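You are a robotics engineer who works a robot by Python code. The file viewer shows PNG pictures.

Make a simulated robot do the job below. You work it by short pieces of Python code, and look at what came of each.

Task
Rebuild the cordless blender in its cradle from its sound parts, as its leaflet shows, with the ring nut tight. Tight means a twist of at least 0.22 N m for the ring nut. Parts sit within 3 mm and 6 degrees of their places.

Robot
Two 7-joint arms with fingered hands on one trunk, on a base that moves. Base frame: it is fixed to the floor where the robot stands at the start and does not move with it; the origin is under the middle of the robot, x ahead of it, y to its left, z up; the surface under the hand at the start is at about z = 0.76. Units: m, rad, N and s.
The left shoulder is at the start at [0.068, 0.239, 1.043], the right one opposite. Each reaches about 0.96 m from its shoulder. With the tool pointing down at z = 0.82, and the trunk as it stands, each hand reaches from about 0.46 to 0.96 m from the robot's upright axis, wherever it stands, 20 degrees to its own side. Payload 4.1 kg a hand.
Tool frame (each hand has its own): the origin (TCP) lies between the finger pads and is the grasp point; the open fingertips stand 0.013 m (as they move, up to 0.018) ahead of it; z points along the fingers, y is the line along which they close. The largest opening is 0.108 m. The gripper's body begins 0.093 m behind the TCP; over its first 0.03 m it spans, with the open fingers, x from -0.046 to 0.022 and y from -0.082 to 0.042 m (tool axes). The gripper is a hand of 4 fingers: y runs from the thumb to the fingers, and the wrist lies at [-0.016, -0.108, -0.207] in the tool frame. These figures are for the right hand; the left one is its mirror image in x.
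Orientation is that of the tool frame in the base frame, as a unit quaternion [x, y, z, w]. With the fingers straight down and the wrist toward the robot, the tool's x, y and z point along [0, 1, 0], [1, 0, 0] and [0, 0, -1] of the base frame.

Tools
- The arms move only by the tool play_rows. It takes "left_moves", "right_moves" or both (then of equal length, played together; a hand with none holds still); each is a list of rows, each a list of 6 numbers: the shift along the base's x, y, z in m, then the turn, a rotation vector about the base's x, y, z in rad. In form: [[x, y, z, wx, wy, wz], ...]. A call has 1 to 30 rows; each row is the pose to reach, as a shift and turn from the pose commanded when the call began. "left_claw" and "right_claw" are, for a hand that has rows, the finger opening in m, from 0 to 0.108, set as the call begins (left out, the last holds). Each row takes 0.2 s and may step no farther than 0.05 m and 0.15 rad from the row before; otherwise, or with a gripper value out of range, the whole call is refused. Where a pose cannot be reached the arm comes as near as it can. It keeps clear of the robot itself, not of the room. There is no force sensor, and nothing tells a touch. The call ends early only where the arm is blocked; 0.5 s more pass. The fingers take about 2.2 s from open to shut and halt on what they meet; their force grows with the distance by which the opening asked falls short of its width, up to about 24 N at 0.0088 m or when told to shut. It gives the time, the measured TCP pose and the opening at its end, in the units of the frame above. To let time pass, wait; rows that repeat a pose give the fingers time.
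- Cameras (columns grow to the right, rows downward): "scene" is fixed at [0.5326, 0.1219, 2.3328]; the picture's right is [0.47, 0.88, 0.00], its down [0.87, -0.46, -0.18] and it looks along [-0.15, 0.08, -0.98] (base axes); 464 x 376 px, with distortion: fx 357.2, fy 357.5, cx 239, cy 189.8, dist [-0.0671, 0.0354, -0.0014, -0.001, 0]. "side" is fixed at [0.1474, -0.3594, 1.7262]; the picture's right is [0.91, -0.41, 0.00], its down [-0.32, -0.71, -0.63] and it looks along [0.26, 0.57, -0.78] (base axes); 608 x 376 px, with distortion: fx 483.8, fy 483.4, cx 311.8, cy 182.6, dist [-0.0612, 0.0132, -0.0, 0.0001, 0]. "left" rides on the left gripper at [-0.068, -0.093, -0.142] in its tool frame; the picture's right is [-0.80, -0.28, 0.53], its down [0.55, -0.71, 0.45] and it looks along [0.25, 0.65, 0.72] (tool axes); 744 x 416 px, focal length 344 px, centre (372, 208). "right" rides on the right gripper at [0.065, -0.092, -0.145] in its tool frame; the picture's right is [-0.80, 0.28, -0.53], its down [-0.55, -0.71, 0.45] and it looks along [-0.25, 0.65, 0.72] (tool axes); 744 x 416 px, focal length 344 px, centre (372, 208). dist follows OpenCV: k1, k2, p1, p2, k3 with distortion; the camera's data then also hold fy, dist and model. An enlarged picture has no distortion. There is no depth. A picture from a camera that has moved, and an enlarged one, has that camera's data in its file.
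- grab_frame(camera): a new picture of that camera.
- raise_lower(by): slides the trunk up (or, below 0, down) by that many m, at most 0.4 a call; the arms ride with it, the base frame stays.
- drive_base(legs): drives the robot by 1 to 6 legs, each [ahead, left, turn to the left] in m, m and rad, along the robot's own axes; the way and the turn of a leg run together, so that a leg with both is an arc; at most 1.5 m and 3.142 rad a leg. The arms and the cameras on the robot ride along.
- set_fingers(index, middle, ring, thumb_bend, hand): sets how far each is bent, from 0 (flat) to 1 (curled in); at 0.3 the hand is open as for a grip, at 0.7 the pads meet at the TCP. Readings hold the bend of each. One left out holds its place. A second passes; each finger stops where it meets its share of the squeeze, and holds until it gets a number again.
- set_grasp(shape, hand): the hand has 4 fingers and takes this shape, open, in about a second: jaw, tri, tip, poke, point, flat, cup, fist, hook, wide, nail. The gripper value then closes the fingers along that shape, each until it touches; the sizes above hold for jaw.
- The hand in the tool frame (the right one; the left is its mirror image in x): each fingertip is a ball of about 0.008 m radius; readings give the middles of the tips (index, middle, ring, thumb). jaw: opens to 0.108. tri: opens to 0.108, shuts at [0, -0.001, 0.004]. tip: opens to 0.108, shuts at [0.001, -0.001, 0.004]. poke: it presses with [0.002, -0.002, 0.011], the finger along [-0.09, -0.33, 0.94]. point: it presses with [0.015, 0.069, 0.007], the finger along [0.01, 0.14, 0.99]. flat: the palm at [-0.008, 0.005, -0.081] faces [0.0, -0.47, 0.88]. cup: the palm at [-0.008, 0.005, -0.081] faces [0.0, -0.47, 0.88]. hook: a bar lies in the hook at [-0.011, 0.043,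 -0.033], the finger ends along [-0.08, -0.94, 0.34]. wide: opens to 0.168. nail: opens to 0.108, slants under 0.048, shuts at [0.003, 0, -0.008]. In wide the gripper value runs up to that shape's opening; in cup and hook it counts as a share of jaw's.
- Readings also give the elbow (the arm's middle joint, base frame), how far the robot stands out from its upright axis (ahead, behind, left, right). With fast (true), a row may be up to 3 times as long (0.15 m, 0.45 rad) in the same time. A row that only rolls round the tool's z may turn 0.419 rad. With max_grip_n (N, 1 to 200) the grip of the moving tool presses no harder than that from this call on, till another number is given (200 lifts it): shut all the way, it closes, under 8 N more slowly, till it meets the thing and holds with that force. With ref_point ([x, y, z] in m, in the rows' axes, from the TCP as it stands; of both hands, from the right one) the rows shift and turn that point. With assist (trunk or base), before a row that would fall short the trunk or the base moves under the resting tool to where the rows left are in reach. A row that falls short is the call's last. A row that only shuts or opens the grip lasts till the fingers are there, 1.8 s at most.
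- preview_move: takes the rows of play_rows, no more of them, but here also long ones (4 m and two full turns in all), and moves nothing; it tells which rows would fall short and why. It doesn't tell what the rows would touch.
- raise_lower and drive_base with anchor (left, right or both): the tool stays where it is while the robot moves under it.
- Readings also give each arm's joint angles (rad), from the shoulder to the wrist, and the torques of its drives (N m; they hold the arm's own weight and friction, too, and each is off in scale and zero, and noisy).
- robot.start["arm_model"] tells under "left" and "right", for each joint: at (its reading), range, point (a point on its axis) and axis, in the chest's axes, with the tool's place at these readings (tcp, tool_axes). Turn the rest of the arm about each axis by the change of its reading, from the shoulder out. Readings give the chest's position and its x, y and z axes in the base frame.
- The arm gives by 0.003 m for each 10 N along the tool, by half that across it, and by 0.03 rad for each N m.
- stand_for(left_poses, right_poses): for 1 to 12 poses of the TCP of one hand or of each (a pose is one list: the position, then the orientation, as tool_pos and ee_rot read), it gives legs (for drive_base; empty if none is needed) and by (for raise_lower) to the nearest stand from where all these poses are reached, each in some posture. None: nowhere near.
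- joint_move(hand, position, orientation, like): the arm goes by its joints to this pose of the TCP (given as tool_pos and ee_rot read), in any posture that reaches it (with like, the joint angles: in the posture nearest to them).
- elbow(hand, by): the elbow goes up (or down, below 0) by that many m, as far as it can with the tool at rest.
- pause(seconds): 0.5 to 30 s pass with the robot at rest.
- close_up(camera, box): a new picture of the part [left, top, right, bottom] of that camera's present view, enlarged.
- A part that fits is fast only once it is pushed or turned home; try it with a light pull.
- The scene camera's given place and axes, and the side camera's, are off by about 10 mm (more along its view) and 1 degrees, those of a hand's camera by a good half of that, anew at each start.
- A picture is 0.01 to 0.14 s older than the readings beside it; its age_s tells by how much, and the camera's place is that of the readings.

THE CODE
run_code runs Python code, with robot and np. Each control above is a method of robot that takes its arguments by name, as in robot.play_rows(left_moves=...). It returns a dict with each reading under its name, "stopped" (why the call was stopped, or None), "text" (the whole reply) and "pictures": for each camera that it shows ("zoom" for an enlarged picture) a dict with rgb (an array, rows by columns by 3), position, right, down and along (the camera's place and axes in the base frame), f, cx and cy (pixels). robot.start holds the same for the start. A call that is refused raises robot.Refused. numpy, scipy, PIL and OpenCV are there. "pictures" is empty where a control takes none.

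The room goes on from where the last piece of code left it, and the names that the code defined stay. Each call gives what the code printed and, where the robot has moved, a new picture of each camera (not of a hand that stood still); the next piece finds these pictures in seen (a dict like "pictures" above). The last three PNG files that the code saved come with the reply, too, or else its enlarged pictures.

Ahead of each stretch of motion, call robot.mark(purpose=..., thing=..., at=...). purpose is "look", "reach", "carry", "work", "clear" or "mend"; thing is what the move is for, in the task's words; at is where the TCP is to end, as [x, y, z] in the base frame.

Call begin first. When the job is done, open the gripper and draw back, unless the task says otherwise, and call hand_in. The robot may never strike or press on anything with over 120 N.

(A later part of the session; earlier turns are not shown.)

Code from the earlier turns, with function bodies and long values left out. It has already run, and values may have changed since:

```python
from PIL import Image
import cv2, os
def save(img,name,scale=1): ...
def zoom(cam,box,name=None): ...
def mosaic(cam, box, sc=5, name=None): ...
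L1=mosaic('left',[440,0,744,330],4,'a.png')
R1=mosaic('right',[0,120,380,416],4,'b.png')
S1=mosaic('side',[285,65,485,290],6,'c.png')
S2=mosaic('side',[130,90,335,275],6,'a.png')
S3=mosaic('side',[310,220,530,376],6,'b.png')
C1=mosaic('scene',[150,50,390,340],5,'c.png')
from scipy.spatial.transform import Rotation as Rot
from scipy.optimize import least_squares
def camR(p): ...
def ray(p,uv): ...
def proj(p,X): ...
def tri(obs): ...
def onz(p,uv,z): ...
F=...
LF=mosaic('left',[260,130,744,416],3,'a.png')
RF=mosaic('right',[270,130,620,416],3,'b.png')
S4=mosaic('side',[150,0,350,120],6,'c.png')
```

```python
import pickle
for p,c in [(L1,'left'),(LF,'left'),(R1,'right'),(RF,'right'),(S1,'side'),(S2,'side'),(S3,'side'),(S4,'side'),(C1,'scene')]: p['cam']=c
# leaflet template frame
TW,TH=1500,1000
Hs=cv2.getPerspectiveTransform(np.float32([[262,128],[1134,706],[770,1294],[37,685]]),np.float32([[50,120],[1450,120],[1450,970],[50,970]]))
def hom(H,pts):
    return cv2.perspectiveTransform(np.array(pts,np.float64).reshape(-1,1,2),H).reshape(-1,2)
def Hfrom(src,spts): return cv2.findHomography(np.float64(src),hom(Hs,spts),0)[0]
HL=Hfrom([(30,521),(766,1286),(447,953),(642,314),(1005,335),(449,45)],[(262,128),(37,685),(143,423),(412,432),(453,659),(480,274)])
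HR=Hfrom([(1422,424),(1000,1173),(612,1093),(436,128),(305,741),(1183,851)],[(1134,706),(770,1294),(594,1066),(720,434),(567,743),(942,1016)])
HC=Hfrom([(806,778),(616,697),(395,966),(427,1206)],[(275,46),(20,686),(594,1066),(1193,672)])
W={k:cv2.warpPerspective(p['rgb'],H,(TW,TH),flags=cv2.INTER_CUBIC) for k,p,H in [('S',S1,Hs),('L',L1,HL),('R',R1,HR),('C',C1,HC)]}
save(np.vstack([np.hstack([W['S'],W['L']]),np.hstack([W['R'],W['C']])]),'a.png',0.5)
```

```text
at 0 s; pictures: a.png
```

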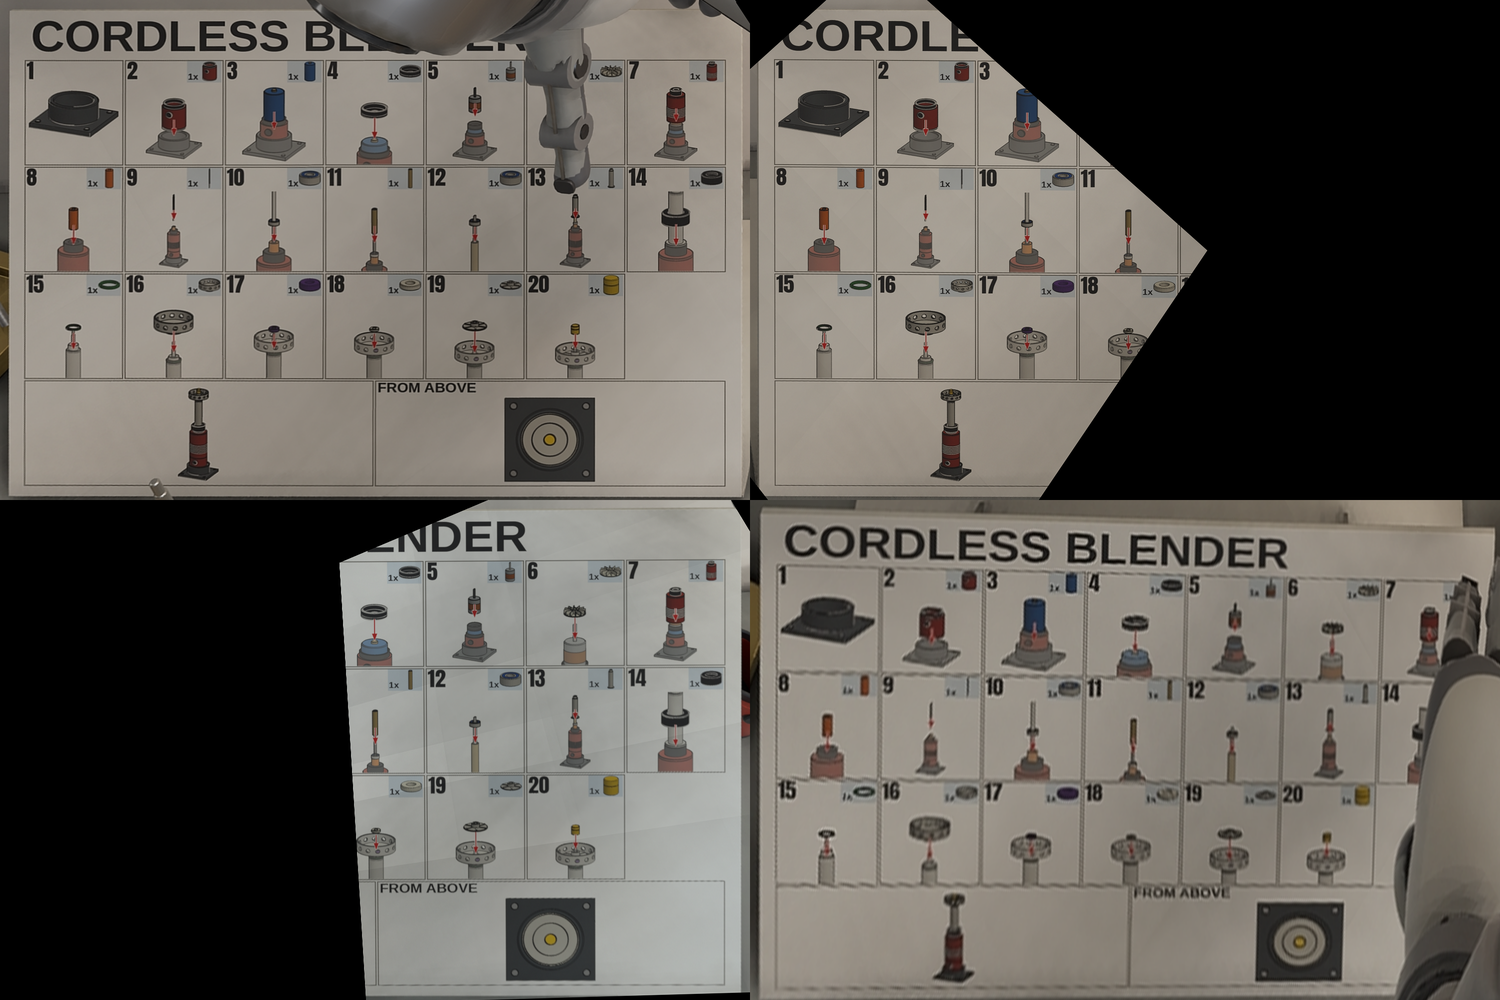

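```python
TEMPL=cv2.cvtColor(W['S'],cv2.COLOR_RGB2GRAY)
# fill the part hidden by the hand from the right camera later; feature points on the template
tpts=[]
for r,y in enumerate([120,333,547]):
    for c in range(7):
        if r==2 and c==6: continue
        tpts.append((50+c*200.5+18,y+20))
        if not(r==0 and c==0): tpts.append((50+c*200.5+160,y+25))
        tpts.append((50+c*200.5+100,y+160))
tpts+=[(1100,878),(1028,812),(1172,812),(1028,947),(1172,947),(397,795),(397,940),(790,775),(920,775),(52,968),(1448,968),(748,968),(52,762),(1448,762),(100,72),(250,72),(400,72),(520,72)]
tpts=[t for t in tpts if not(1020<t[0]<1220 and t[1]<420)]
def match_leaflet(p,H,srch=14,hs=30,thr=0.75):
    g=cv2.cvtColor(p['rgb'],cv2.COLOR_RGB2GRAY)
    w=cv2.warpPerspective(g,H,(TW+60,TH+60),flags=cv2.INTER_CUBIC)
    m=cv2.warpPerspective(np.ones_like(g),H,(TW+60,TH+60),flags=cv2.INTER_NEAREST)
    T=cv2.copyMakeBorder(TEMPL,0,60,0,60,cv2.BORDER_REPLICATE)
    T=cv2.GaussianBlur(T,(0,0),1.2); w=cv2.GaussianBlur(w,(0,0),1.0)
    out=[]
    for (x,y) in tpts:
        x=int(x);y=int(y);a=hs+srch
        if x-a<0 or y-a<0: continue
        if m[y-a:y+a+1,x-a:x+a+1].min()==0: continue
        r=cv2.matchTemplate(w[y-a:y+a+1,x-a:x+a+1],T[y-hs:y+hs+1,x-hs:x+hs+1],cv2.TM_CCOEFF_NORMED)
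        _,mx,_,(i,j)=cv2.minMaxLoc(r)
        if mx<thr or i in(0,r.shape[1]-1) or j in(0,r.shape[0]-1): continue
        dx=0.5*(r[j,i-1]-r[j,i+1])/(r[j,i-1]-2*r[j,i]+r[j,i+1]); dy=0.5*(r[j-1,i]-r[j+1,i])/(r[j-1,i]-2*r[j,i]+r[j+1,i])
        out.append(((x,y),hom(np.linalg.inv(H),[(x+i-srch+dx,y+j-srch+dy)])[0]))
    return out
def refine_leaflet(p,H,first=20):
    for s in (first,8,5):
        ms=match_leaflet(p,H,srch=s,thr=0.6 if s>8 else 0.75)
        if len(ms)<6: return H,[]
        H2,inl=cv2.findHomography(np.float64([m[1] for m in ms]),np.float64([m[0] for m in ms]),cv2.RANSAC,2.5)
        if H2 is None: return H,[]
        H=H2
    return H,[m for m,i in zip(ms,inl[:,0]) if i]
HC=cv2.findHomography(np.float64(hom(np.linalg.inv(HC),[(58,130),(1100,883),(58,985),(1285,160)])),np.float64([(50,120),(1100,878),(50,970),(1253,120)]),0)[0]
LEAF=[]
for p,H in [(S1,Hs),(L1,HL),(R1,HR),(C1,HC)]:
    H2,ms=refine_leaflet(p,H); print(p['cam'],len(ms)); 
    e=hom(H2,[m[1] for m in ms])-np.array([m[0] for m in ms]); print(' rms',e.std(0))
    LEAF.append((p,ms))
```

```text
side 72
 rms [0.0088 0.0142]
left 30
 rms [0.0918 0.1097]
right 33
 rms [0.1285 0.186 ]
scene 67
 rms [0.2774 0.2171]
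at 0 s; pictures: none, as the robot has not moved
```

```python
CAMS=['side','scene','left','right']
CAL={c:np.zeros(6) for c in CAMS}
def cpose(p,cal=None):
    c=(cal or CAL)[p['cam']]; R=camR(p)
    return np.array(p['position'],float)+R@c[:3], R@Rot.from_rotvec(c[3:]).as_matrix()
def proj(p,X,cal=None):
    o,R=cpose(p,cal); c=(np.atleast_2d(X)-o)@R
    return np.c_[c[:,0]/c[:,2]*p['f']+p['cx'],c[:,1]/c[:,2]*p['f']+p['cy']]
def ray(p,uv):
    o,R=cpose(p); d=R@np.array([(uv[0]-p['cx'])/p['f'],(uv[1]-p['cy'])/p['f'],1.0]); return o,d/np.linalg.norm(d)
ST=robot.start
def toolT(st,h): return np.array(st[h+'_tool_pos']),Rot.from_quat(st[h+'_ee_rot']).as_matrix()
def tipw(st,h,i):
    p,R=toolT(st,h); return p+R@np.array(st[h+'_fingertips'][i])
OBS=[]  # (pic,name,uv,sigma px)
for k,(a,b) in F.items():
    if k in('seat','bell'): continue
    OBS+=[(S2,k,a,1.5),(C1,k,b,1.5)]
for k,(a,b) in {'cradle':((249,283),(312,880)),'nut':((890,492),(242,1147)),'bolt':((85,325),(313,817)),'bolt2':((236,184),(381,877))}.items(): OBS+=[(S3,k,a,2),(C1,k,b,2)]
OBS+=[(LF,'motor',(881,701),2),(LF,'pin',(697,503),3),(S2,'pin',(1025,285),3),(C1,'pin',(753,718),3),(LF,'m1',(817,597),2),(S2,'m1',(960,373),2),(C1,'m1',(710,692),2),
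      (S4,'k1',(693,611),2),(C1,'k1',(930,590),2),(S4,'k2',(78,455),2),(C1,'k2',(1031,229),2),(S4,'kE',(612,574),2),(C1,'kE',(934,546),2),(S4,'kO',(134,413),2),(C1,'kO',(1043,256),2)]
KNOWN=[(LF,tipw(ST,'left',0),(327,200),8),(LF,tipw(ST,'left',1),(258,243),8),(LF,tipw(ST,'left',2),(183,275),8),
       (RF,tipw(ST,'right',0),(357,200),8),(RF,tipw(ST,'right',1),(427,243),8),(RF,tipw(ST,'right',2),(500,275),8),
       (S4,tipw(ST,'left',3),(607,440),4),(S4,tipw(ST,'left',0),(911,383),4),(S1,tipw(ST,'right',3),(814,733),5)]
PTS={}
LP=None
def leafX(lp,t):
    t=np.atleast_2d(np.array(t,float)); R=Rot.from_rotvec(lp[3:6]).as_matrix()
    u=(t[:,0]-750)*lp[6]*1e-3+(t[:,1]-500)*lp[8]*1e-3; v=(t[:,1]-500)*lp[7]*1e-3
    return lp[:3]+np.c_[u,v,0*u]@R.T
LEVEL=[['b1','b2','b3','b4'],['bolt','bolt2'],['k1','k2'],['kE','kO'],['brgA','brgB']]
def BA(verbose=True):
    global LP,CAL
    names=sorted({o[1] for o in OBS})
    for n in names:
        if n not in PTS: PTS[n]=tri([(o[0],o[2]) for o in OBS if o[1]==n])[0]
    if LP is None:
        ex=np.array([0.37,-0.93,0]);ey=np.array([-0.5,-0.2,-0.84]);ey/=np.linalg.norm(ey)
        LP=np.r_[0.52,0.22,0.88,Rot.from_matrix(np.c_[ex,ey,np.cross(ex,ey)]).as_rotvec(),0.27,0.27,0]
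    x0=np.r_[np.concatenate([CAL[c] for c in CAMS]),LP,np.concatenate([PTS[n] for n in names])]
    idx={n:33+3*i for i,n in enumerate(names)}
    lf=[(p,np.array([m[0] for m in ms]),np.array([m[1] for m in ms])) for p,ms in LEAF if len(ms)]
    def res(x,parts=False):
        cal={c:x[6*i:6*i+6] for i,c in enumerate(CAMS)}; lp=x[24:33]; r=[[],[],[],[],[]]
        for c in CAMS:
            s=np.array([.01,.01,.02,.0175,.0175,.0175])*(1 if c in('side','scene') else 0.6); r[0].append(cal[c]/s)
        r[0].append([lp[8]/0.002])
        for p,t,uv in lf:
            sg=(0.5 if p['cam'] in('side','scene') else p['f']*0.0005)*np.sqrt(len(t)/8)
            r[1].append(((proj(p,leafX(lp,t),cal)-uv)/sg).ravel())
        for p,n,uv,s in OBS: r[2].append((proj(p,x[idx[n]:idx[n]+3],cal)[0]-uv)/s)
        for p,X,uv,s in KNOWN: r[3].append((proj(p,X,cal)[0]-uv)/s)
        for g in LEVEL:
            z=np.array([x[idx[n]+2] for n in g]); r[4].append((z-z.mean())/0.0005)
        a=leafX(lp,[(50,500),(1450,500)]); r[4].append([(a[0,2]-a[1,2])/0.0003])
        r=[np.concatenate(q) for q in r]
        return r if parts else np.concatenate(r)
    s=least_squares(res,x0,x_scale=0.01,loss='soft_l1',f_scale=2)
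    x=s.x; CAL={c:x[6*i:6*i+6].copy() for i,c in enumerate(CAMS)}; LP=x[24:33].copy()
    for n in names: PTS[n]=x[idx[n]:idx[n]+3].copy()
    r=res(x,True)
    if verbose:
        for c in CAMS: print(c,CAL[c])
        print('rms',[round(float(np.sqrt((q**2).mean())),2) for q in r])
        for o,e in zip(OBS,r[2].reshape(-1,2)):
            if np.abs(e).max()>2: print('  bad',o[0]['cam'],o[1],e)
        cov=np.linalg.inv(s.jac.T@s.jac); print('sd',np.sqrt(np.diag(cov))[:27].round(4))
    return r
r=BA(); print(r[3].reshape(-1,2)); print(LP)
for n in PTS: print(n,PTS[n])
print(leafX(LP,[(20,20),(1485,20),(20,992),(1485,992)]))
```

```text
side [ 0.0007 -0.0045 -0.0038  0.0048 -0.0112  0.0084]
scene [ 0.0035 -0.0021 -0.0114 -0.0309  0.0225 -0.0005]
left [-0.0087 -0.0051 -0.0056 -0.0067 -0.0003  0.0032]
right [ 0.0018 -0.0062 -0.0029 -0.0079 -0.0088 -0.0048]
rms [0.71, 0.12, 0.42, 0.49, 0.14]
  bad scene b3 [-0.7273 -2.4527]
sd [0.0036 0.0037 0.0033 0.0034 0.0034 0.0032 0.0051 0.0046 0.0045 0.0034 0.0037 0.0031 0.0014 0.0011 0.0017 0.0034 0.0043 0.0022 0.0011 0.0011 0.0013 0.0044
 0.0026 0.0027 0.0013 0.0008 0.0019]
[[-0.3311 -0.1308]
 [-0.5169 -0.3941]
 [-0.1132  0.6557]
 [ 0.1356  0.0397]
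 [-0.0269  0.1664]
 [-0.0434  0.7913]
 [-0.1075 -0.1778]
 [ 0.0612  0.729 ]
 [ 0.7871 -1.2086]]
[ 0.5472  0.228   0.8983 -1.7804  1.2647 -0.7295  0.2871  0.3097  0.0005]
b1 [0.2974 0.5543 0.7674]
b2 [0.1757 0.507  0.7672]
b3 [0.3142 0.154  0.7672]
b4 [0.4352 0.2012 0.7674]
batt [0.3717 0.5338 0.8449]
blade [0.3577 0.2704 0.779 ]
bolt [0.3736 0.1105 0.7666]
bolt2 [0.4514 0.1407 0.7667]
brgA [0.2765 0.5019 0.7768]
brgB [0.3339 0.2023 0.7769]
cap [0.2339 0.4857 0.7853]
coupler [0.2843 0.3127 0.8123]
cradle [0.4268 0.0852 0.7993]
fan [0.3244 0.3471 0.78  ]
k1 [0.4569 0.7028 0.767 ]
k2 [0.2014 0.9616 0.7669]
kE [0.4222 0.7165 0.7941]
kO [0.2349 0.9451 0.7942]
m1 [0.4441 0.4757 0.7757]
motor [0.3973 0.4712 0.8464]
nut [ 0.5989 -0.0729  0.7809]
oring [0.3062 0.2544 0.7782]
pin [0.4844 0.4928 0.7996]
seal [0.2909 0.3842 0.7742]
shaft [0.3945 0.2224 0.9153]
spacer [0.3271 0.3952 0.8355]
washer [0.304  0.4536 0.7727]
[[0.5484 0.4507 1.027 ]
 [0.6869 0.0535 1.027 ]
 [0.4062 0.4006 0.7664]
 [0.5447 0.0034 0.7664]]
at 0 s; pictures: none, as the robot has not moved
```

```python
L6=mosaic('left',[470,0,744,270],6); L6['cam']='left'
R6=mosaic('right',[0,130,370,416],6); R6['cam']='right'
def leafcrop(p,x0,y0,x1,y1,s=3):
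    xs,ys=np.meshgrid(np.arange(x0,x1,1/s),np.arange(y0,y1,1/s*LP[6]/LP[7]))
    uv=proj(p,leafX(LP,np.c_[xs.ravel(),ys.ravel()])).astype(np.float32)
    return cv2.remap(p['rgb'],uv[:,0].reshape(xs.shape),uv[:,1].reshape(xs.shape),cv2.INTER_CUBIC)
def cell(n,p,s=2.4):
    r,c=divmod(n-1,7); return leafcrop(p,50+c*200.5+30,120+r*213.5,50+c*200.5+198,120+r*213.5+210,s)
def gam(im,g=0.7): return (255*(im/255.)**g).astype(np.uint8)
a=np.vstack([np.hstack([cell(2,L6),cell(3,S1),cell(4,R6),cell(5,R6)]),np.hstack([cell(6,R6),cell(7,R6),cell(8,L6),cell(9,L6)])]); save(gam(a),'a.png')
a=np.vstack([np.hstack([cell(10,L6),cell(11,R6),cell(12,R6),cell(13,R6)]),np.hstack([cell(14,R6),cell(15,L6),cell(16,L6),cell(17,L6)])]); save(gam(a),'b.png')
fin=leafcrop(L6,340,765,460,970,2.4); c18=cell(18,S1)
fin=cv2.copyMakeBorder(fin,0,c18.shape[0]-fin.shape[0],0,0,cv2.BORDER_CONSTANT)
save(gam(np.hstack([c18,cell(19,R6),cell(20,R6),fin])),'c.png')
```

```text
at 0 s; pictures: a.png, b.png, c.png
```

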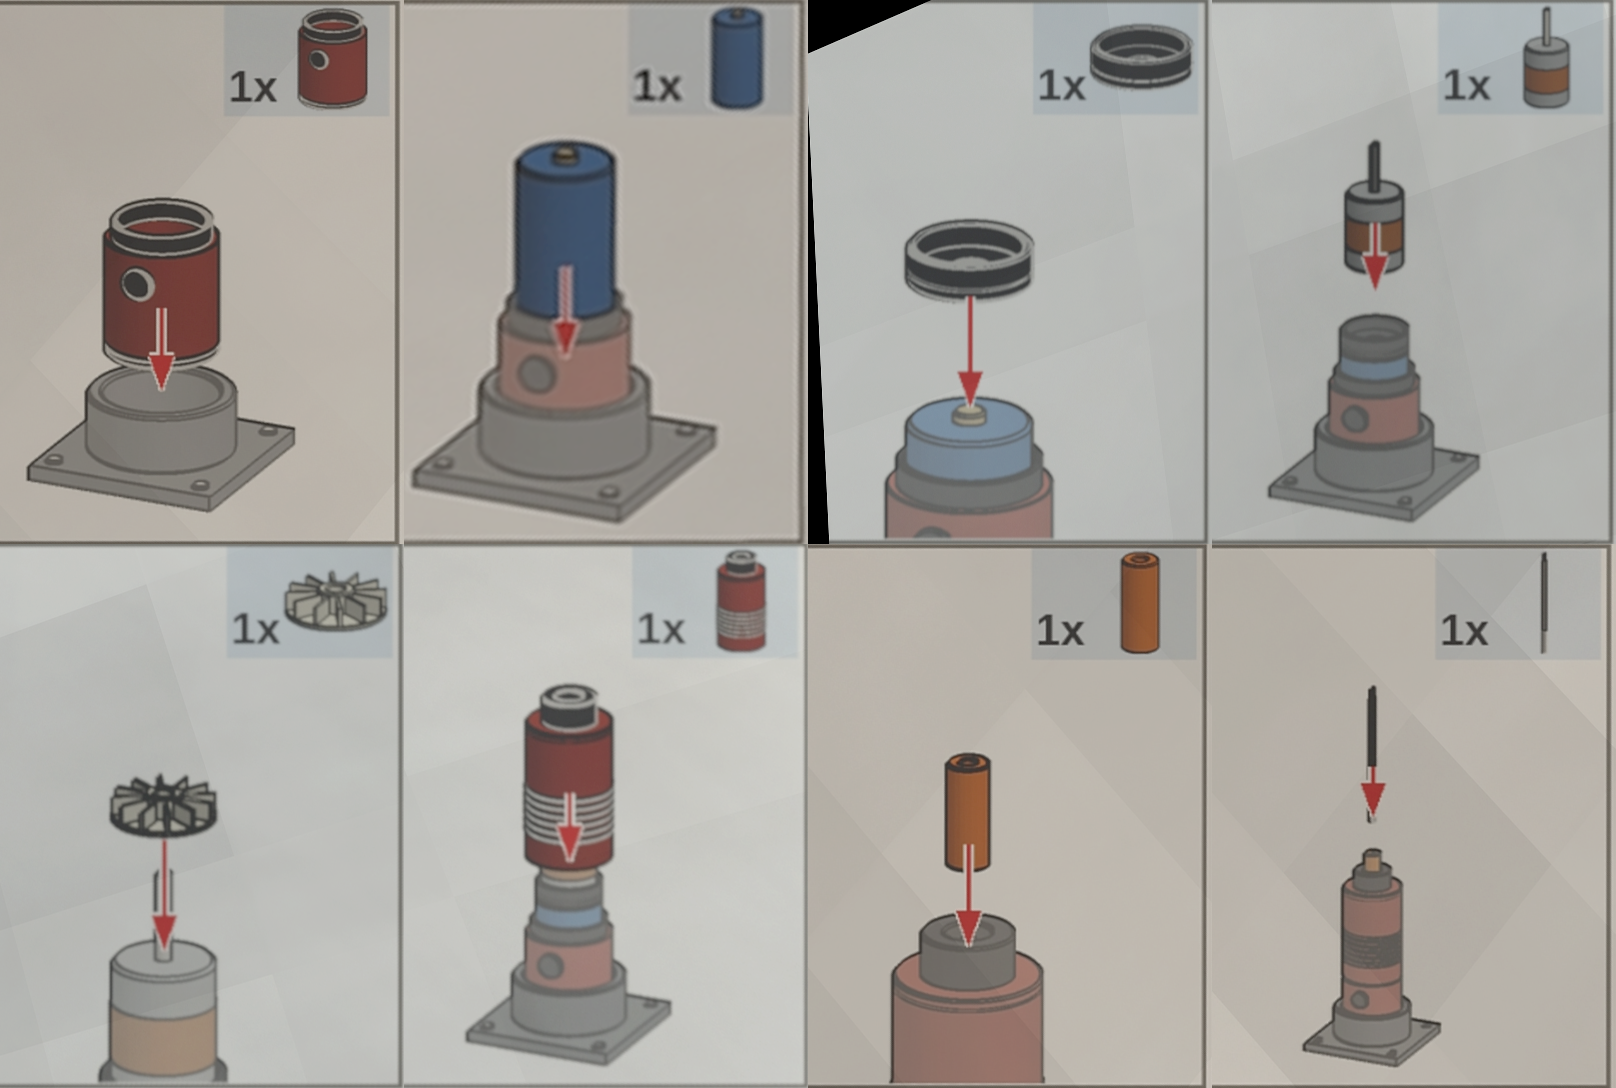

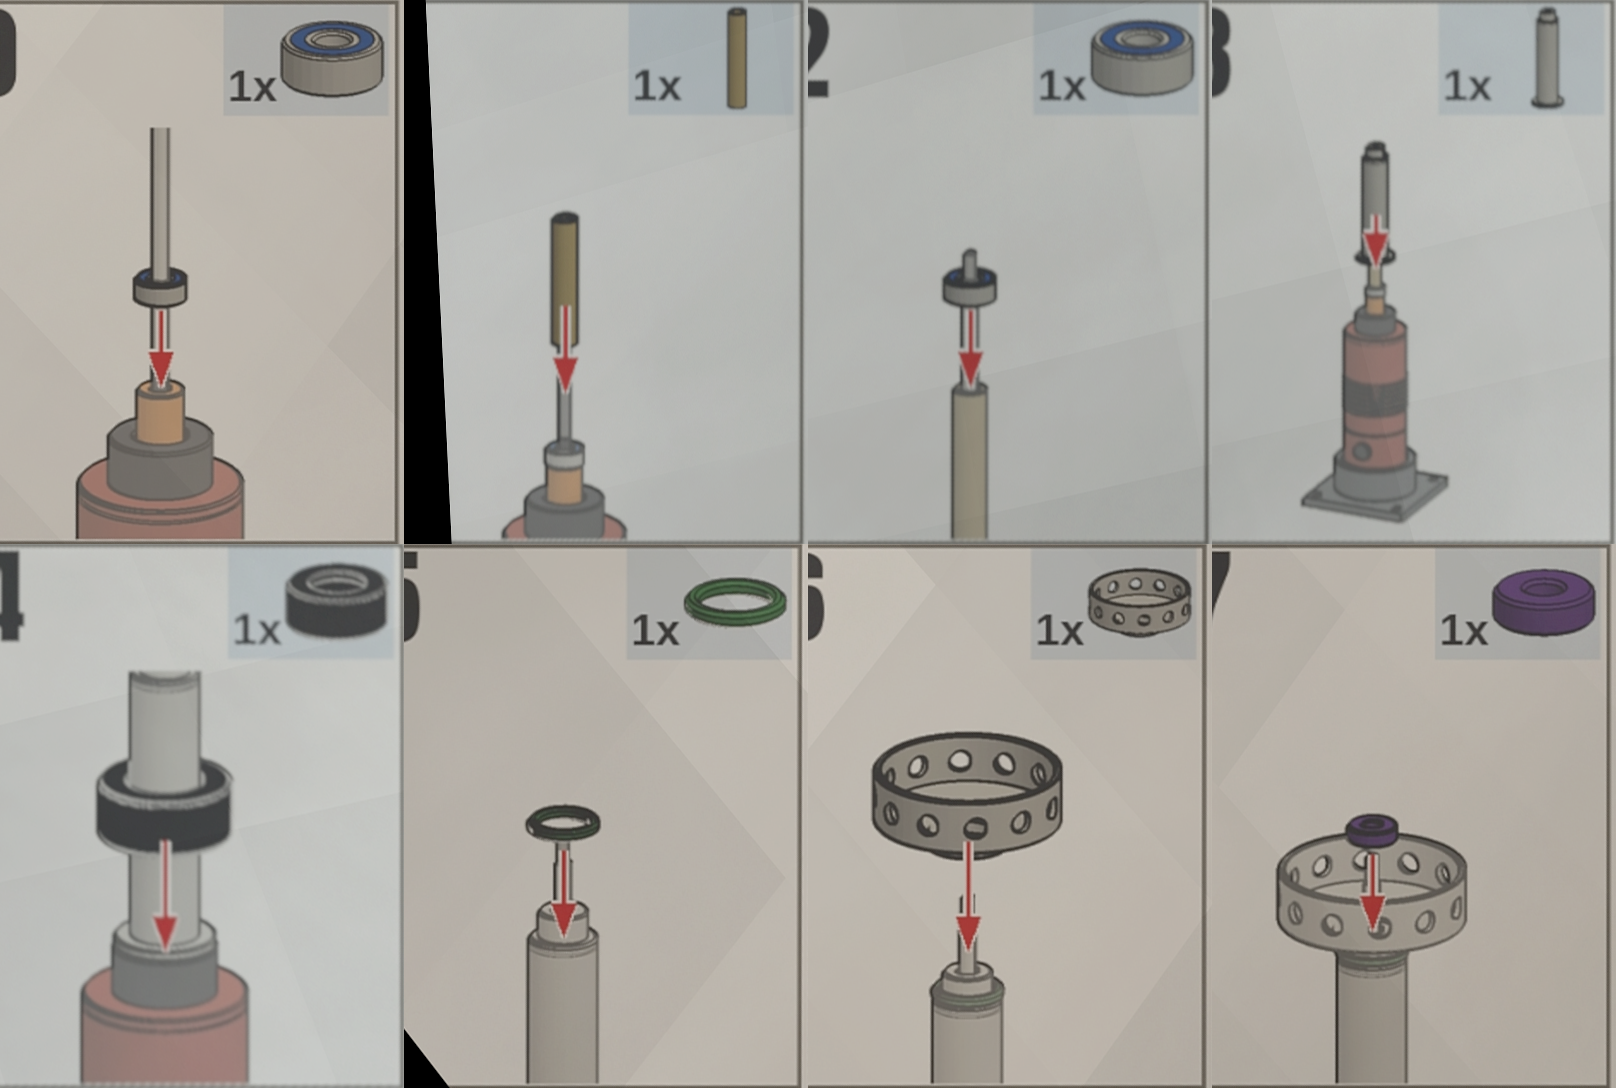

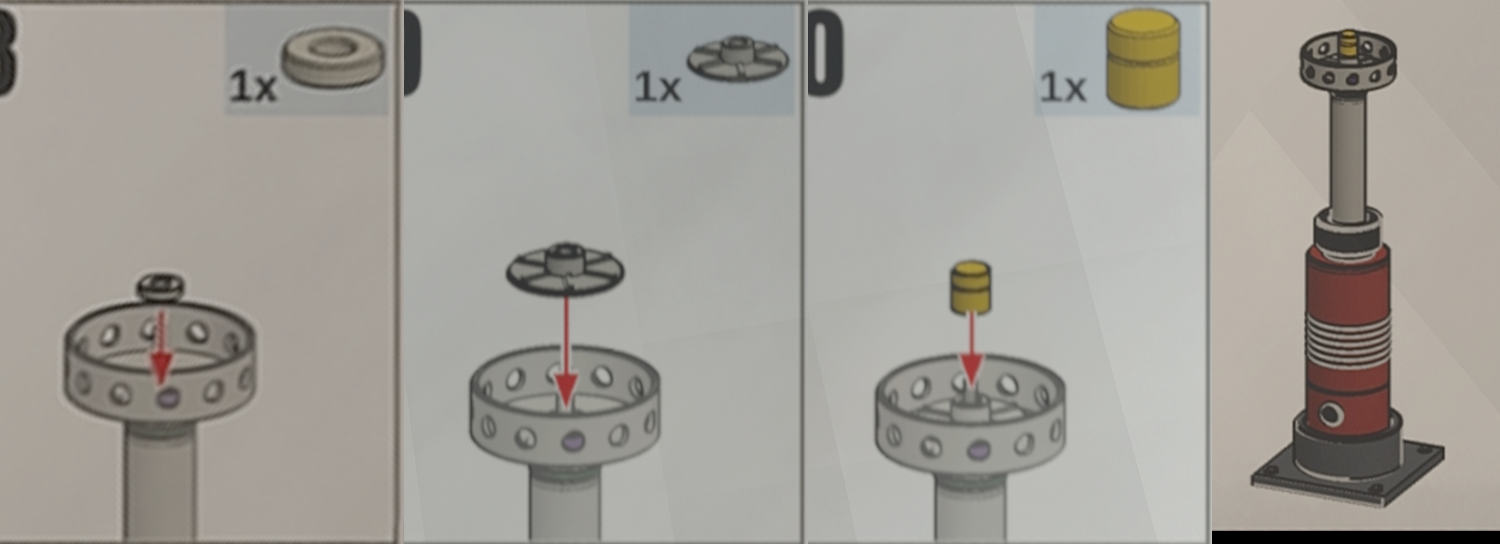

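```python
from PIL import ImageDraw
UA=np.radians(21.4); U=np.array([np.cos(UA),np.sin(UA),0]); V=np.array([-np.sin(UA),np.cos(UA),0]); Z=np.array([0,0,1.])
def warp_plane(p,O,ex,ey,xr,yr,s):
    xs,ys=np.meshgrid(np.arange(xr[0],xr[1],1/s),np.arange(yr[1],yr[0],-1/s))
    X=np.array(O)+xs.ravel()[:,None]*1e-3*ex+ys.ravel()[:,None]*1e-3*ey
    uv=proj(p,X).astype(np.float32)
    return cv2.remap(p['rgb'],uv[:,0].reshape(xs.shape),uv[:,1].reshape(xs.shape),cv2.INTER_CUBIC)
def ticks(im,xr,yr,s,step=5,lab=10,yoff=0,cross=True,title=None):
    I=Image.fromarray(im); d=ImageDraw.Draw(I,'RGBA'); w,h=I.size
    for x in np.arange(np.ceil(xr[0]/step)*step,xr[1],step):
        px=(x-xr[0])*s; d.line([px,h-6,px,h],fill=(255,255,0,255))
        if x%lab==0: d.text((px-6,h-18),'%d'%x,fill=(255,255,0,255))
        if x==0 and cross: d.line([px,0,px,h],fill=(0,255,255,90))
    for y in np.arange(np.ceil((yr[0]+yoff)/step)*step,yr[1]+yoff,step):
        py=(yr[1]+yoff-y)*s; d.line([0,py,6,py],fill=(255,255,0,255))
        if cross: d.line([-xr[0]*s-3,py,-xr[0]*s+3,py],fill=(0,255,255,200))
        if y%lab==0: d.text((8,py-5),'%d'%y,fill=(255,255,0,255))
    if title: d.text((40,2),title,fill=(255,255,255,255))
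    return np.array(I)
def elev(p,xy,z0,z1,hw=25,s=6,g=0.7,title=None):
    o,_=cpose(p); d=np.array([xy[0]-o[0],xy[1]-o[1],0]); d/=np.linalg.norm(d); ex=np.cross(d,Z)
    im=warp_plane(p,[xy[0],xy[1],0],ex,Z,(-hw,hw),(z0*1e3,z1*1e3),s)
    return ticks(gam(im,g),(-hw,hw),(z0*1e3,z1*1e3),s,title=title)
def top(p,X,hw=25,s=6,g=0.7,title=None,rings=()):
    im=warp_plane(p,X,np.array([0,-1.,0]),np.array([1.,0,0]),(-hw,hw),(-hw,hw),s)  # up = +x, right = -y
    im=ticks(gam(im,g),(-hw,hw),(-hw,hw),s,title=title)
    for r in rings:
        for a in np.arange(0,360,10):
            cv2.circle(im,(int(round(hw*s+r*s*np.cos(np.radians(a)))),int(round(hw*s+r*s*np.sin(np.radians(a))))),1,(0,255,0),-1)
    return im
def hcat(ims):
    h=max(i.shape[0] for i in ims); return np.hstack([cv2.copyMakeBorder(i,0,h-i.shape[0],0,2,cv2.BORDER_CONSTANT) for i in ims])
def vcat(ims):
    w=max(i.shape[1] for i in ims); return np.vstack([cv2.copyMakeBorder(i,0,2,0,w-i.shape[1],cv2.BORDER_CONSTANT) for i in ims])
PTS['seat']=tri([(S2,(553,583)),(C1,(556,517))])[0]
PTS['bell']=tri([(S2,(133,146)),(C1,(824,250))])[0]
PTS['cup']=tri([(S3,(1044,148)),(C1,(372,1220))])[0]
print(PTS['seat'],PTS['bell'],PTS['cup'])
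save(vcat([hcat([elev(S2,PTS[k],0.75,0.80,14,7,title=k) for k in ['cap','brgA','washer','seal','brgB','oring']]),hcat([elev(S2,PTS[k],0.74,0.81,25,7,title=k) for k in ['seat','fan','blade']])]),'a.png')
save(hcat([elev(S2,PTS[k],0.735,0.925,hw,4.5,title=k) for k,hw in [('coupler',15),('spacer',15),('shaft',15),('batt',28),('motor',25),('bell',38)]]),'b.png')
save(hcat([elev(S3,PTS[k],0.70,0.88,hw,4.5,title=k) for k,hw in [('cradle',45),('cup',38),('nut',30)]]),'c.png')
```

```text
[0.2387 0.4306 0.782 ] [0.134  0.7698 0.7889] [ 0.7004 -0.      0.8333]
at 0 s; pictures: a.png, b.png, c.png
```

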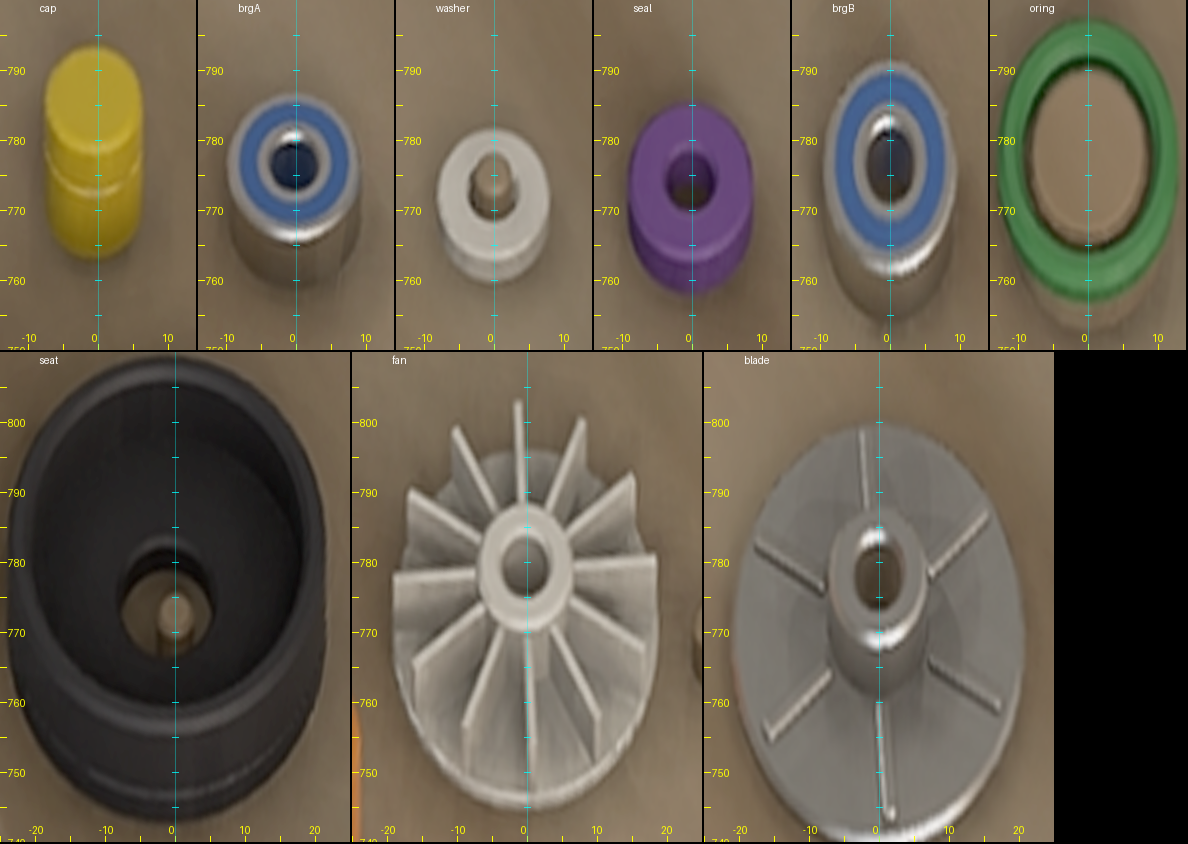

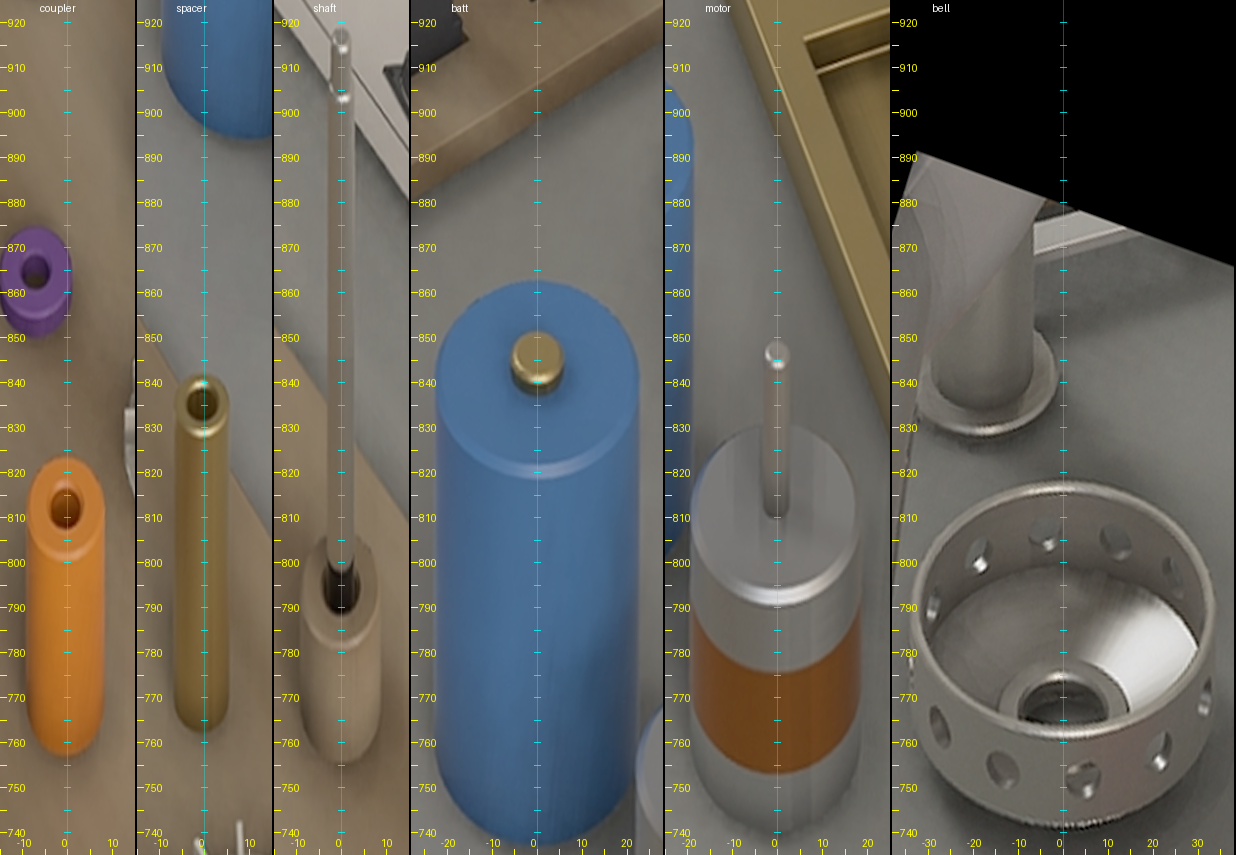

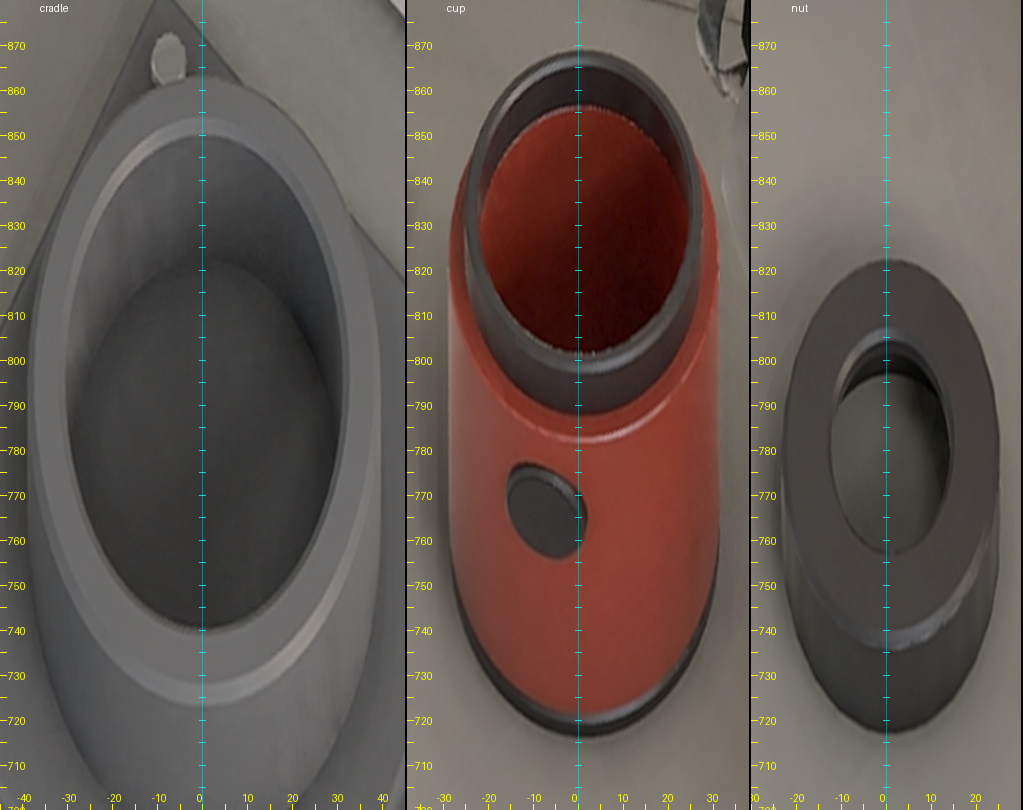

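```python
AM=robot.start['arm_model']
def fk(h,q):
    m=AM[h]; R=np.eye(3); t=np.zeros(3); pts=[];axs=[]
    for i in range(7):
        a=np.array(m['axis'][i]);a=a/np.linalg.norm(a);p=np.array(m['point'][i])
        pts.append(R@p+t);axs.append(R@a)
        Ri=Rot.from_rotvec(a*(q[i]-m['at'][i])).as_matrix()
        t=R@(p-Ri@p)+t; R=R@Ri
    A=np.array(m['tool_axes']).T; u,_,vt=np.linalg.svd(A)
    return R@np.array(m['tcp'])+t,R@(u@vt),np.array(pts),np.array(axs)
def ik(h,P,R,q0,it=60,elb=None):
    m=AM[h]; lo,hi=np.array(m['range']).T; q=np.array(q0,float); mid=(lo+hi)/2; hw=(hi-lo)/2
    for k in range(it):
        p,Rq,pts,axs=fk(h,q)
        e=np.r_[P-p,0.3*Rot.from_matrix(R@Rq.T).as_rotvec()]
        J=np.vstack([np.cross(axs,p-pts).T,0.3*axs.T])
        Jp=J.T@np.linalg.inv(J@J.T+1e-4*np.eye(6))
        g=-((q-mid)/hw)**3*0.15 if k<it-8 else np.zeros(7)
        dq=Jp@e+(np.eye(7)-Jp@J)@g
        dq*=min(1,0.3/max(1e-9,np.abs(dq).max())); q=np.clip(q+dq,lo,hi)
    p,Rq,pts,axs=fk(h,q)
    return q,np.linalg.norm(np.r_[P-p,0.3*Rot.from_matrix(R@Rq.T).as_rotvec()]),np.minimum(q-lo,hi-q),pts
def ori(h,yaw,tilt=0,pitch=0):
    # yaw: deg of tool y from the bench normal (left +); tilt: index side up; pitch: fingertips swung ahead
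    a=UA+np.radians(yaw); y=np.array([np.cos(a),np.sin(a),0]); x=np.array([-np.sin(a),np.cos(a),0])
    R=np.c_[x,y,-Z]; s=1 if h=='right' else -1
    return R@Rot.from_rotvec([-np.radians(pitch),0,0]).as_matrix()@Rot.from_rotvec([0,s*np.radians(tilt),0]).as_matrix()
def uv(X): X=np.array(X); return np.array([X@U,X@V,X[2]])
def W3(u,v,z): return u*U+v*V+z*Z
# remaining parts from the scene camera
PTS['upper']=None
for z in (0.87,0.88,0.89): print('upper top',z,onz(C1,(252,1293),z))
print('upper base',onz(S3,(1160,480),0.759),onz(RF,(318,610),0.759))
tb=onz(C1,(897,196),0.762); print('tube base',tb)
for z in (0.87,0.88,0.89): print('tube top',z,onz(C1,(932,141),z))
for n in ['cradle','cup','nut','batt','motor','seat','fan','coupler','shaft','brgA','brgB','spacer','oring','seal','washer','blade','cap','bell']: print(n,uv(PTS[n]))
print('tube',uv(tb))
for px in [(886,47),(1220,310),(340,1425),(10,1045),(300,720)]: print('bench',uv(onz(C1,px,0.759)))
print('leaf',[uv(x) for x in leafX(LP,[(20,20),(1485,20),(20,992),(1485,992)])])
sc=zoom('scene',[0,0,464,376]); sc['cam']='scene'; save(sc['rgb'],'a.png',2)
```

```text
upper top 0.87 [ 0.7001 -0.1067  0.87  ]
upper top 0.88 [ 0.699  -0.1051  0.88  ]
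upper top 0.89 [ 0.6979 -0.1036  0.89  ]
upper base [ 0.6998 -0.1025  0.759 ] [ 0.7035 -0.1139  0.759 ]
tube base [0.1128 0.8692 0.762 ]
tube top 0.87 [0.1116 0.8719 0.87  ]
tube top 0.88 [0.1144 0.8669 0.88  ]
tube top 0.89 [0.1173 0.8618 0.89  ]
cradle [ 0.4285 -0.0764  0.7993]
cup [ 0.6521 -0.2556  0.8333]
nut [ 0.531  -0.2864  0.7809]
batt [0.5408 0.3614 0.8449]
motor [0.5418 0.2938 0.8464]
seat [0.3794 0.3138 0.782 ]
fan [0.4287 0.2048 0.78  ]
coupler [0.3788 0.1874 0.8123]
shaft [0.4485 0.0631 0.9153]
brgA [0.4406 0.3664 0.7768]
brgB [0.3847 0.0665 0.7769]
spacer [0.4487 0.2486 0.8355]
oring [0.3779 0.1251 0.7782]
seal [0.4111 0.2516 0.7742]
washer [0.4486 0.3114 0.7727]
blade [0.4317 0.1212 0.779 ]
cap [0.3949 0.3669 0.7853]
bell [0.4057 0.6678 0.7889]
tube [0.4221 0.7681 0.762 ]
bench [0.3203 0.8812 0.759 ]
bench [0.7232 0.8815 0.759 ]
bench [ 0.7467 -0.4087  0.759 ]
bench [ 0.3194 -0.3549  0.759 ]
bench [0.3229 0.0251 0.759 ]
leaf [array([0.675 , 0.2195, 1.027 ]), array([ 0.659 , -0.2008,  1.027 ]), array([0.5244, 0.2248, 0.7664]), array([ 0.5084, -0.1956,  0.7664])]
at 0 s; pictures: a.png
```

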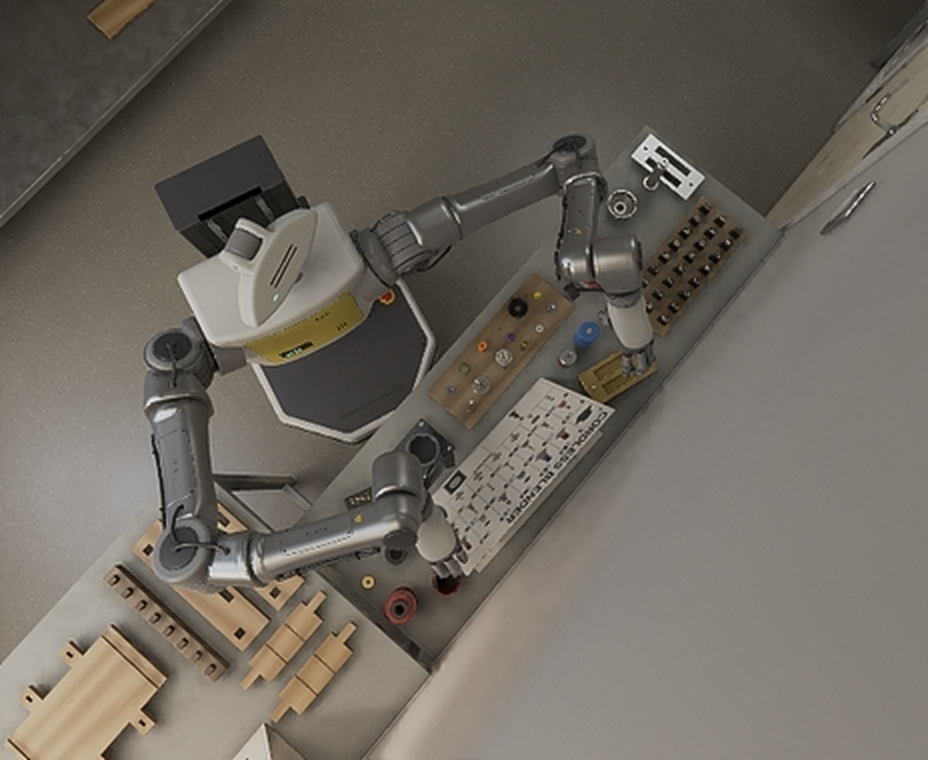

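```python
PTS['upper']=np.array([0.699,-0.105,0.88]); PTS['tube']=np.array([0.1128,0.869,0.876])
print('rear leg',uv(onz(S3,(942,85),0.759)),uv(onz(LF,(658,292),0.759)))
print('right table corner',[ (uv(a),b) for a,b in [tri([(RF,(490,327)),(C1,(345,1465))])]])
print('wall foot',uv(onz(LF,(500,395),0.759)),uv(onz(S3,(1060,55),0.759)),uv(onz(RF,(320,360),0.759)))
print('brass',uv(tri([(S3,(1095,680)),(C1,(171,1221))])[0]),'soap',[uv(onz(S3,p,0.783)) for p in [(420,495),(593,432),(753,727),(570,800)]])
CR=PTS['cradle'].copy()
def at(n,z): return np.array([PTS[n][0],PTS[n][1],z])
poses={'right':[('cup',at('cup',.812),(30,0)),('cupP',at('cradle',.82),(34,0)),('up',at('upper',.86),(15,0)),('upH',at('cradle',1.07),(15,0)),('nut',at('nut',.772),(-40,40)),('nutH',at('cradle',1.12),(0,40)),('n1',at('cradle',.945),(30,40)),('n2',at('cradle',.945),(-30,40)),('n3',at('cradle',.945),(-90,40)),('obs',W3(.38,-.22,.9),(-30,90))],
'left':[('batt',at('batt',.82),(-10,0)),('seat',at('seat',.778),(-20,0)),('low',at('cradle',.85),(-45,0)),('mid',at('cradle',.95),(-45,0)),('hi',at('cradle',1.12),(-45,0)),('hiT',at('cradle',1.12),(-30,25)),('tubeH',at('cradle',1.22),(-30,25)),('brg',at('brgB',.776),(-20,25)),('tube',at('tube',.86),(20,25)),('bell',at('bell',.78),(10,0)),('hold',at('cradle',.88),(10,90))]}
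def evalstand(bu,bv,hd,tz,show=False):
    Rb=Rot.from_rotvec([0,0,UA+np.radians(hd)]).as_matrix(); c=W3(bu,bv,tz)+Rb@np.array([0.01,0,0]); out=[]
    for h in poses:
        q=np.array(AM[h]['at'])
        for n,P,o in poses[h]:
            q,e,m,pts=ik(h,Rb.T@(P-c),Rb.T@ori(h,*o),q)
            out.append(m.min() if e<0.002 else -e)
            if show: print(h,n,q.round(2),round(e,4),m.min().round(2),m.argmin()+1,'elbow',uv(c+Rb@pts[3]).round(2))
    return np.array(out)
for bu in (-0.08,-0.16,-0.24):
    for bv in (0.05,0.15):
        for tz in (1.12,1.25):
            o=evalstand(bu,bv,0,tz); print(bu,bv,tz,o.round(1))
```

```text
rear leg [ 0.7034 -0.2012  0.759 ] [0.7192 0.2175 0.759 ]
right table corner [(array([ 0.7525, -0.4138,  0.8505]), [0.006614730532233184, 0.006614730532233209])]
wall foot [0.7481 0.2998 0.759 ] [ 0.7479 -0.227   0.759 ] [ 0.7522 -0.3683  0.759 ]
brass [ 0.5257 -0.3733  0.7728] soap [array([ 0.4148, -0.1696,  0.783 ]), array([ 0.476 , -0.1983,  0.783 ]), array([ 0.4276, -0.3014,  0.783 ]), array([ 0.366 , -0.2729,  0.783 ])]
-0.08 0.05 1.12 [-0.1  0.4 -0.   0.4  0.2  0.3  0.3  0.   0.4 -0.4  0.4  0.   0.4  0.3  0.4  0.4  0.5  0.2  0.8  0.6  0.5]
-0.08 0.05 1.25 [-0.2  0.4 -0.1  0.3  0.1  0.3  0.   0.   0.4 -0.5  0.6  0.3  0.6  0.4  0.3  0.3  0.3  0.4  1.   0.8  0.4]
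-0.08 0.15 1.12 [-0.2  0.4 -0.1  0.4  0.5  0.4  0.   0.1  0.2 -0.4  0.4  0.   0.6  0.6  0.7  0.6  0.7  0.3  0.6  0.4  0.2]
-0.08 0.15 1.25 [-0.3  0.5 -0.2  0.3  0.4  0.4 -0.1  0.2  0.3 -0.5  0.6  0.3  0.5  0.6  0.6  0.5  0.5  0.6  0.8  0.6  0.2]
-0.16 0.05 1.12 [-0.2  0.6 -0.1  0.6  0.3  0.6  0.1  0.3  0.4 -0.3  0.7  0.2  0.6  0.6  0.7  0.6  0.7  0.4  1.1  0.8  0.4]
-0.16 0.05 1.25 [-0.3  0.5 -0.1  0.5  0.2  0.5 -0.   0.1  0.5 -0.3  0.9  0.5  0.7  0.6  0.6  0.5  0.6  0.6  0.9  1.   0.4]
-0.16 0.15 1.12 [-0.3  0.2 -0.2  0.5  0.6  0.7 -0.   0.3  0.4 -0.6  0.6  0.2  0.6  0.7  0.8  0.8  0.8  0.5  0.8  0.5  0.2]
-0.16 0.15 1.25 [-0.4 -0.1 -0.3  0.5  0.6  0.6 -0.1  0.3  0.4 -0.4  0.9  0.5  0.5  0.6  0.7  0.7  0.8  0.8  1.   0.8  0.2]
-0.24 0.05 1.12 [-0.3  0.3 -0.2  0.6  0.4  0.9 -0.   0.5  0.4  0.3  1.   0.4  0.8  0.8  0.8  0.9  0.8  0.6  0.9  1.   0.4]
-0.24 0.05 1.25 [-0.6 -0.  -0.4  0.8  0.3  0.8 -0.1  0.2  0.5 -0.3  1.1  0.7  0.7  0.8  0.8  0.8  0.9  0.9  0.4  1.2  0.4]
-0.24 0.15 1.12 [-0.4 -0.  -0.4  0.4  0.9  0.6 -0.1  0.6  0.4  0.6  0.9  0.4  0.6  0.6  0.7  0.8  0.7  0.7  1.1  0.8  0.2]
-0.24 0.15 1.25 [-0.7 -0.  -0.6 -0.7  0.9  0.5  0.9  0.5  0.2  0.8  1.   0.7  0.4  0.5  0.7  0.7  0.8  0.8  1.2  1.   0.2]
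at 0 s; pictures: none, as the robot has not moved
```

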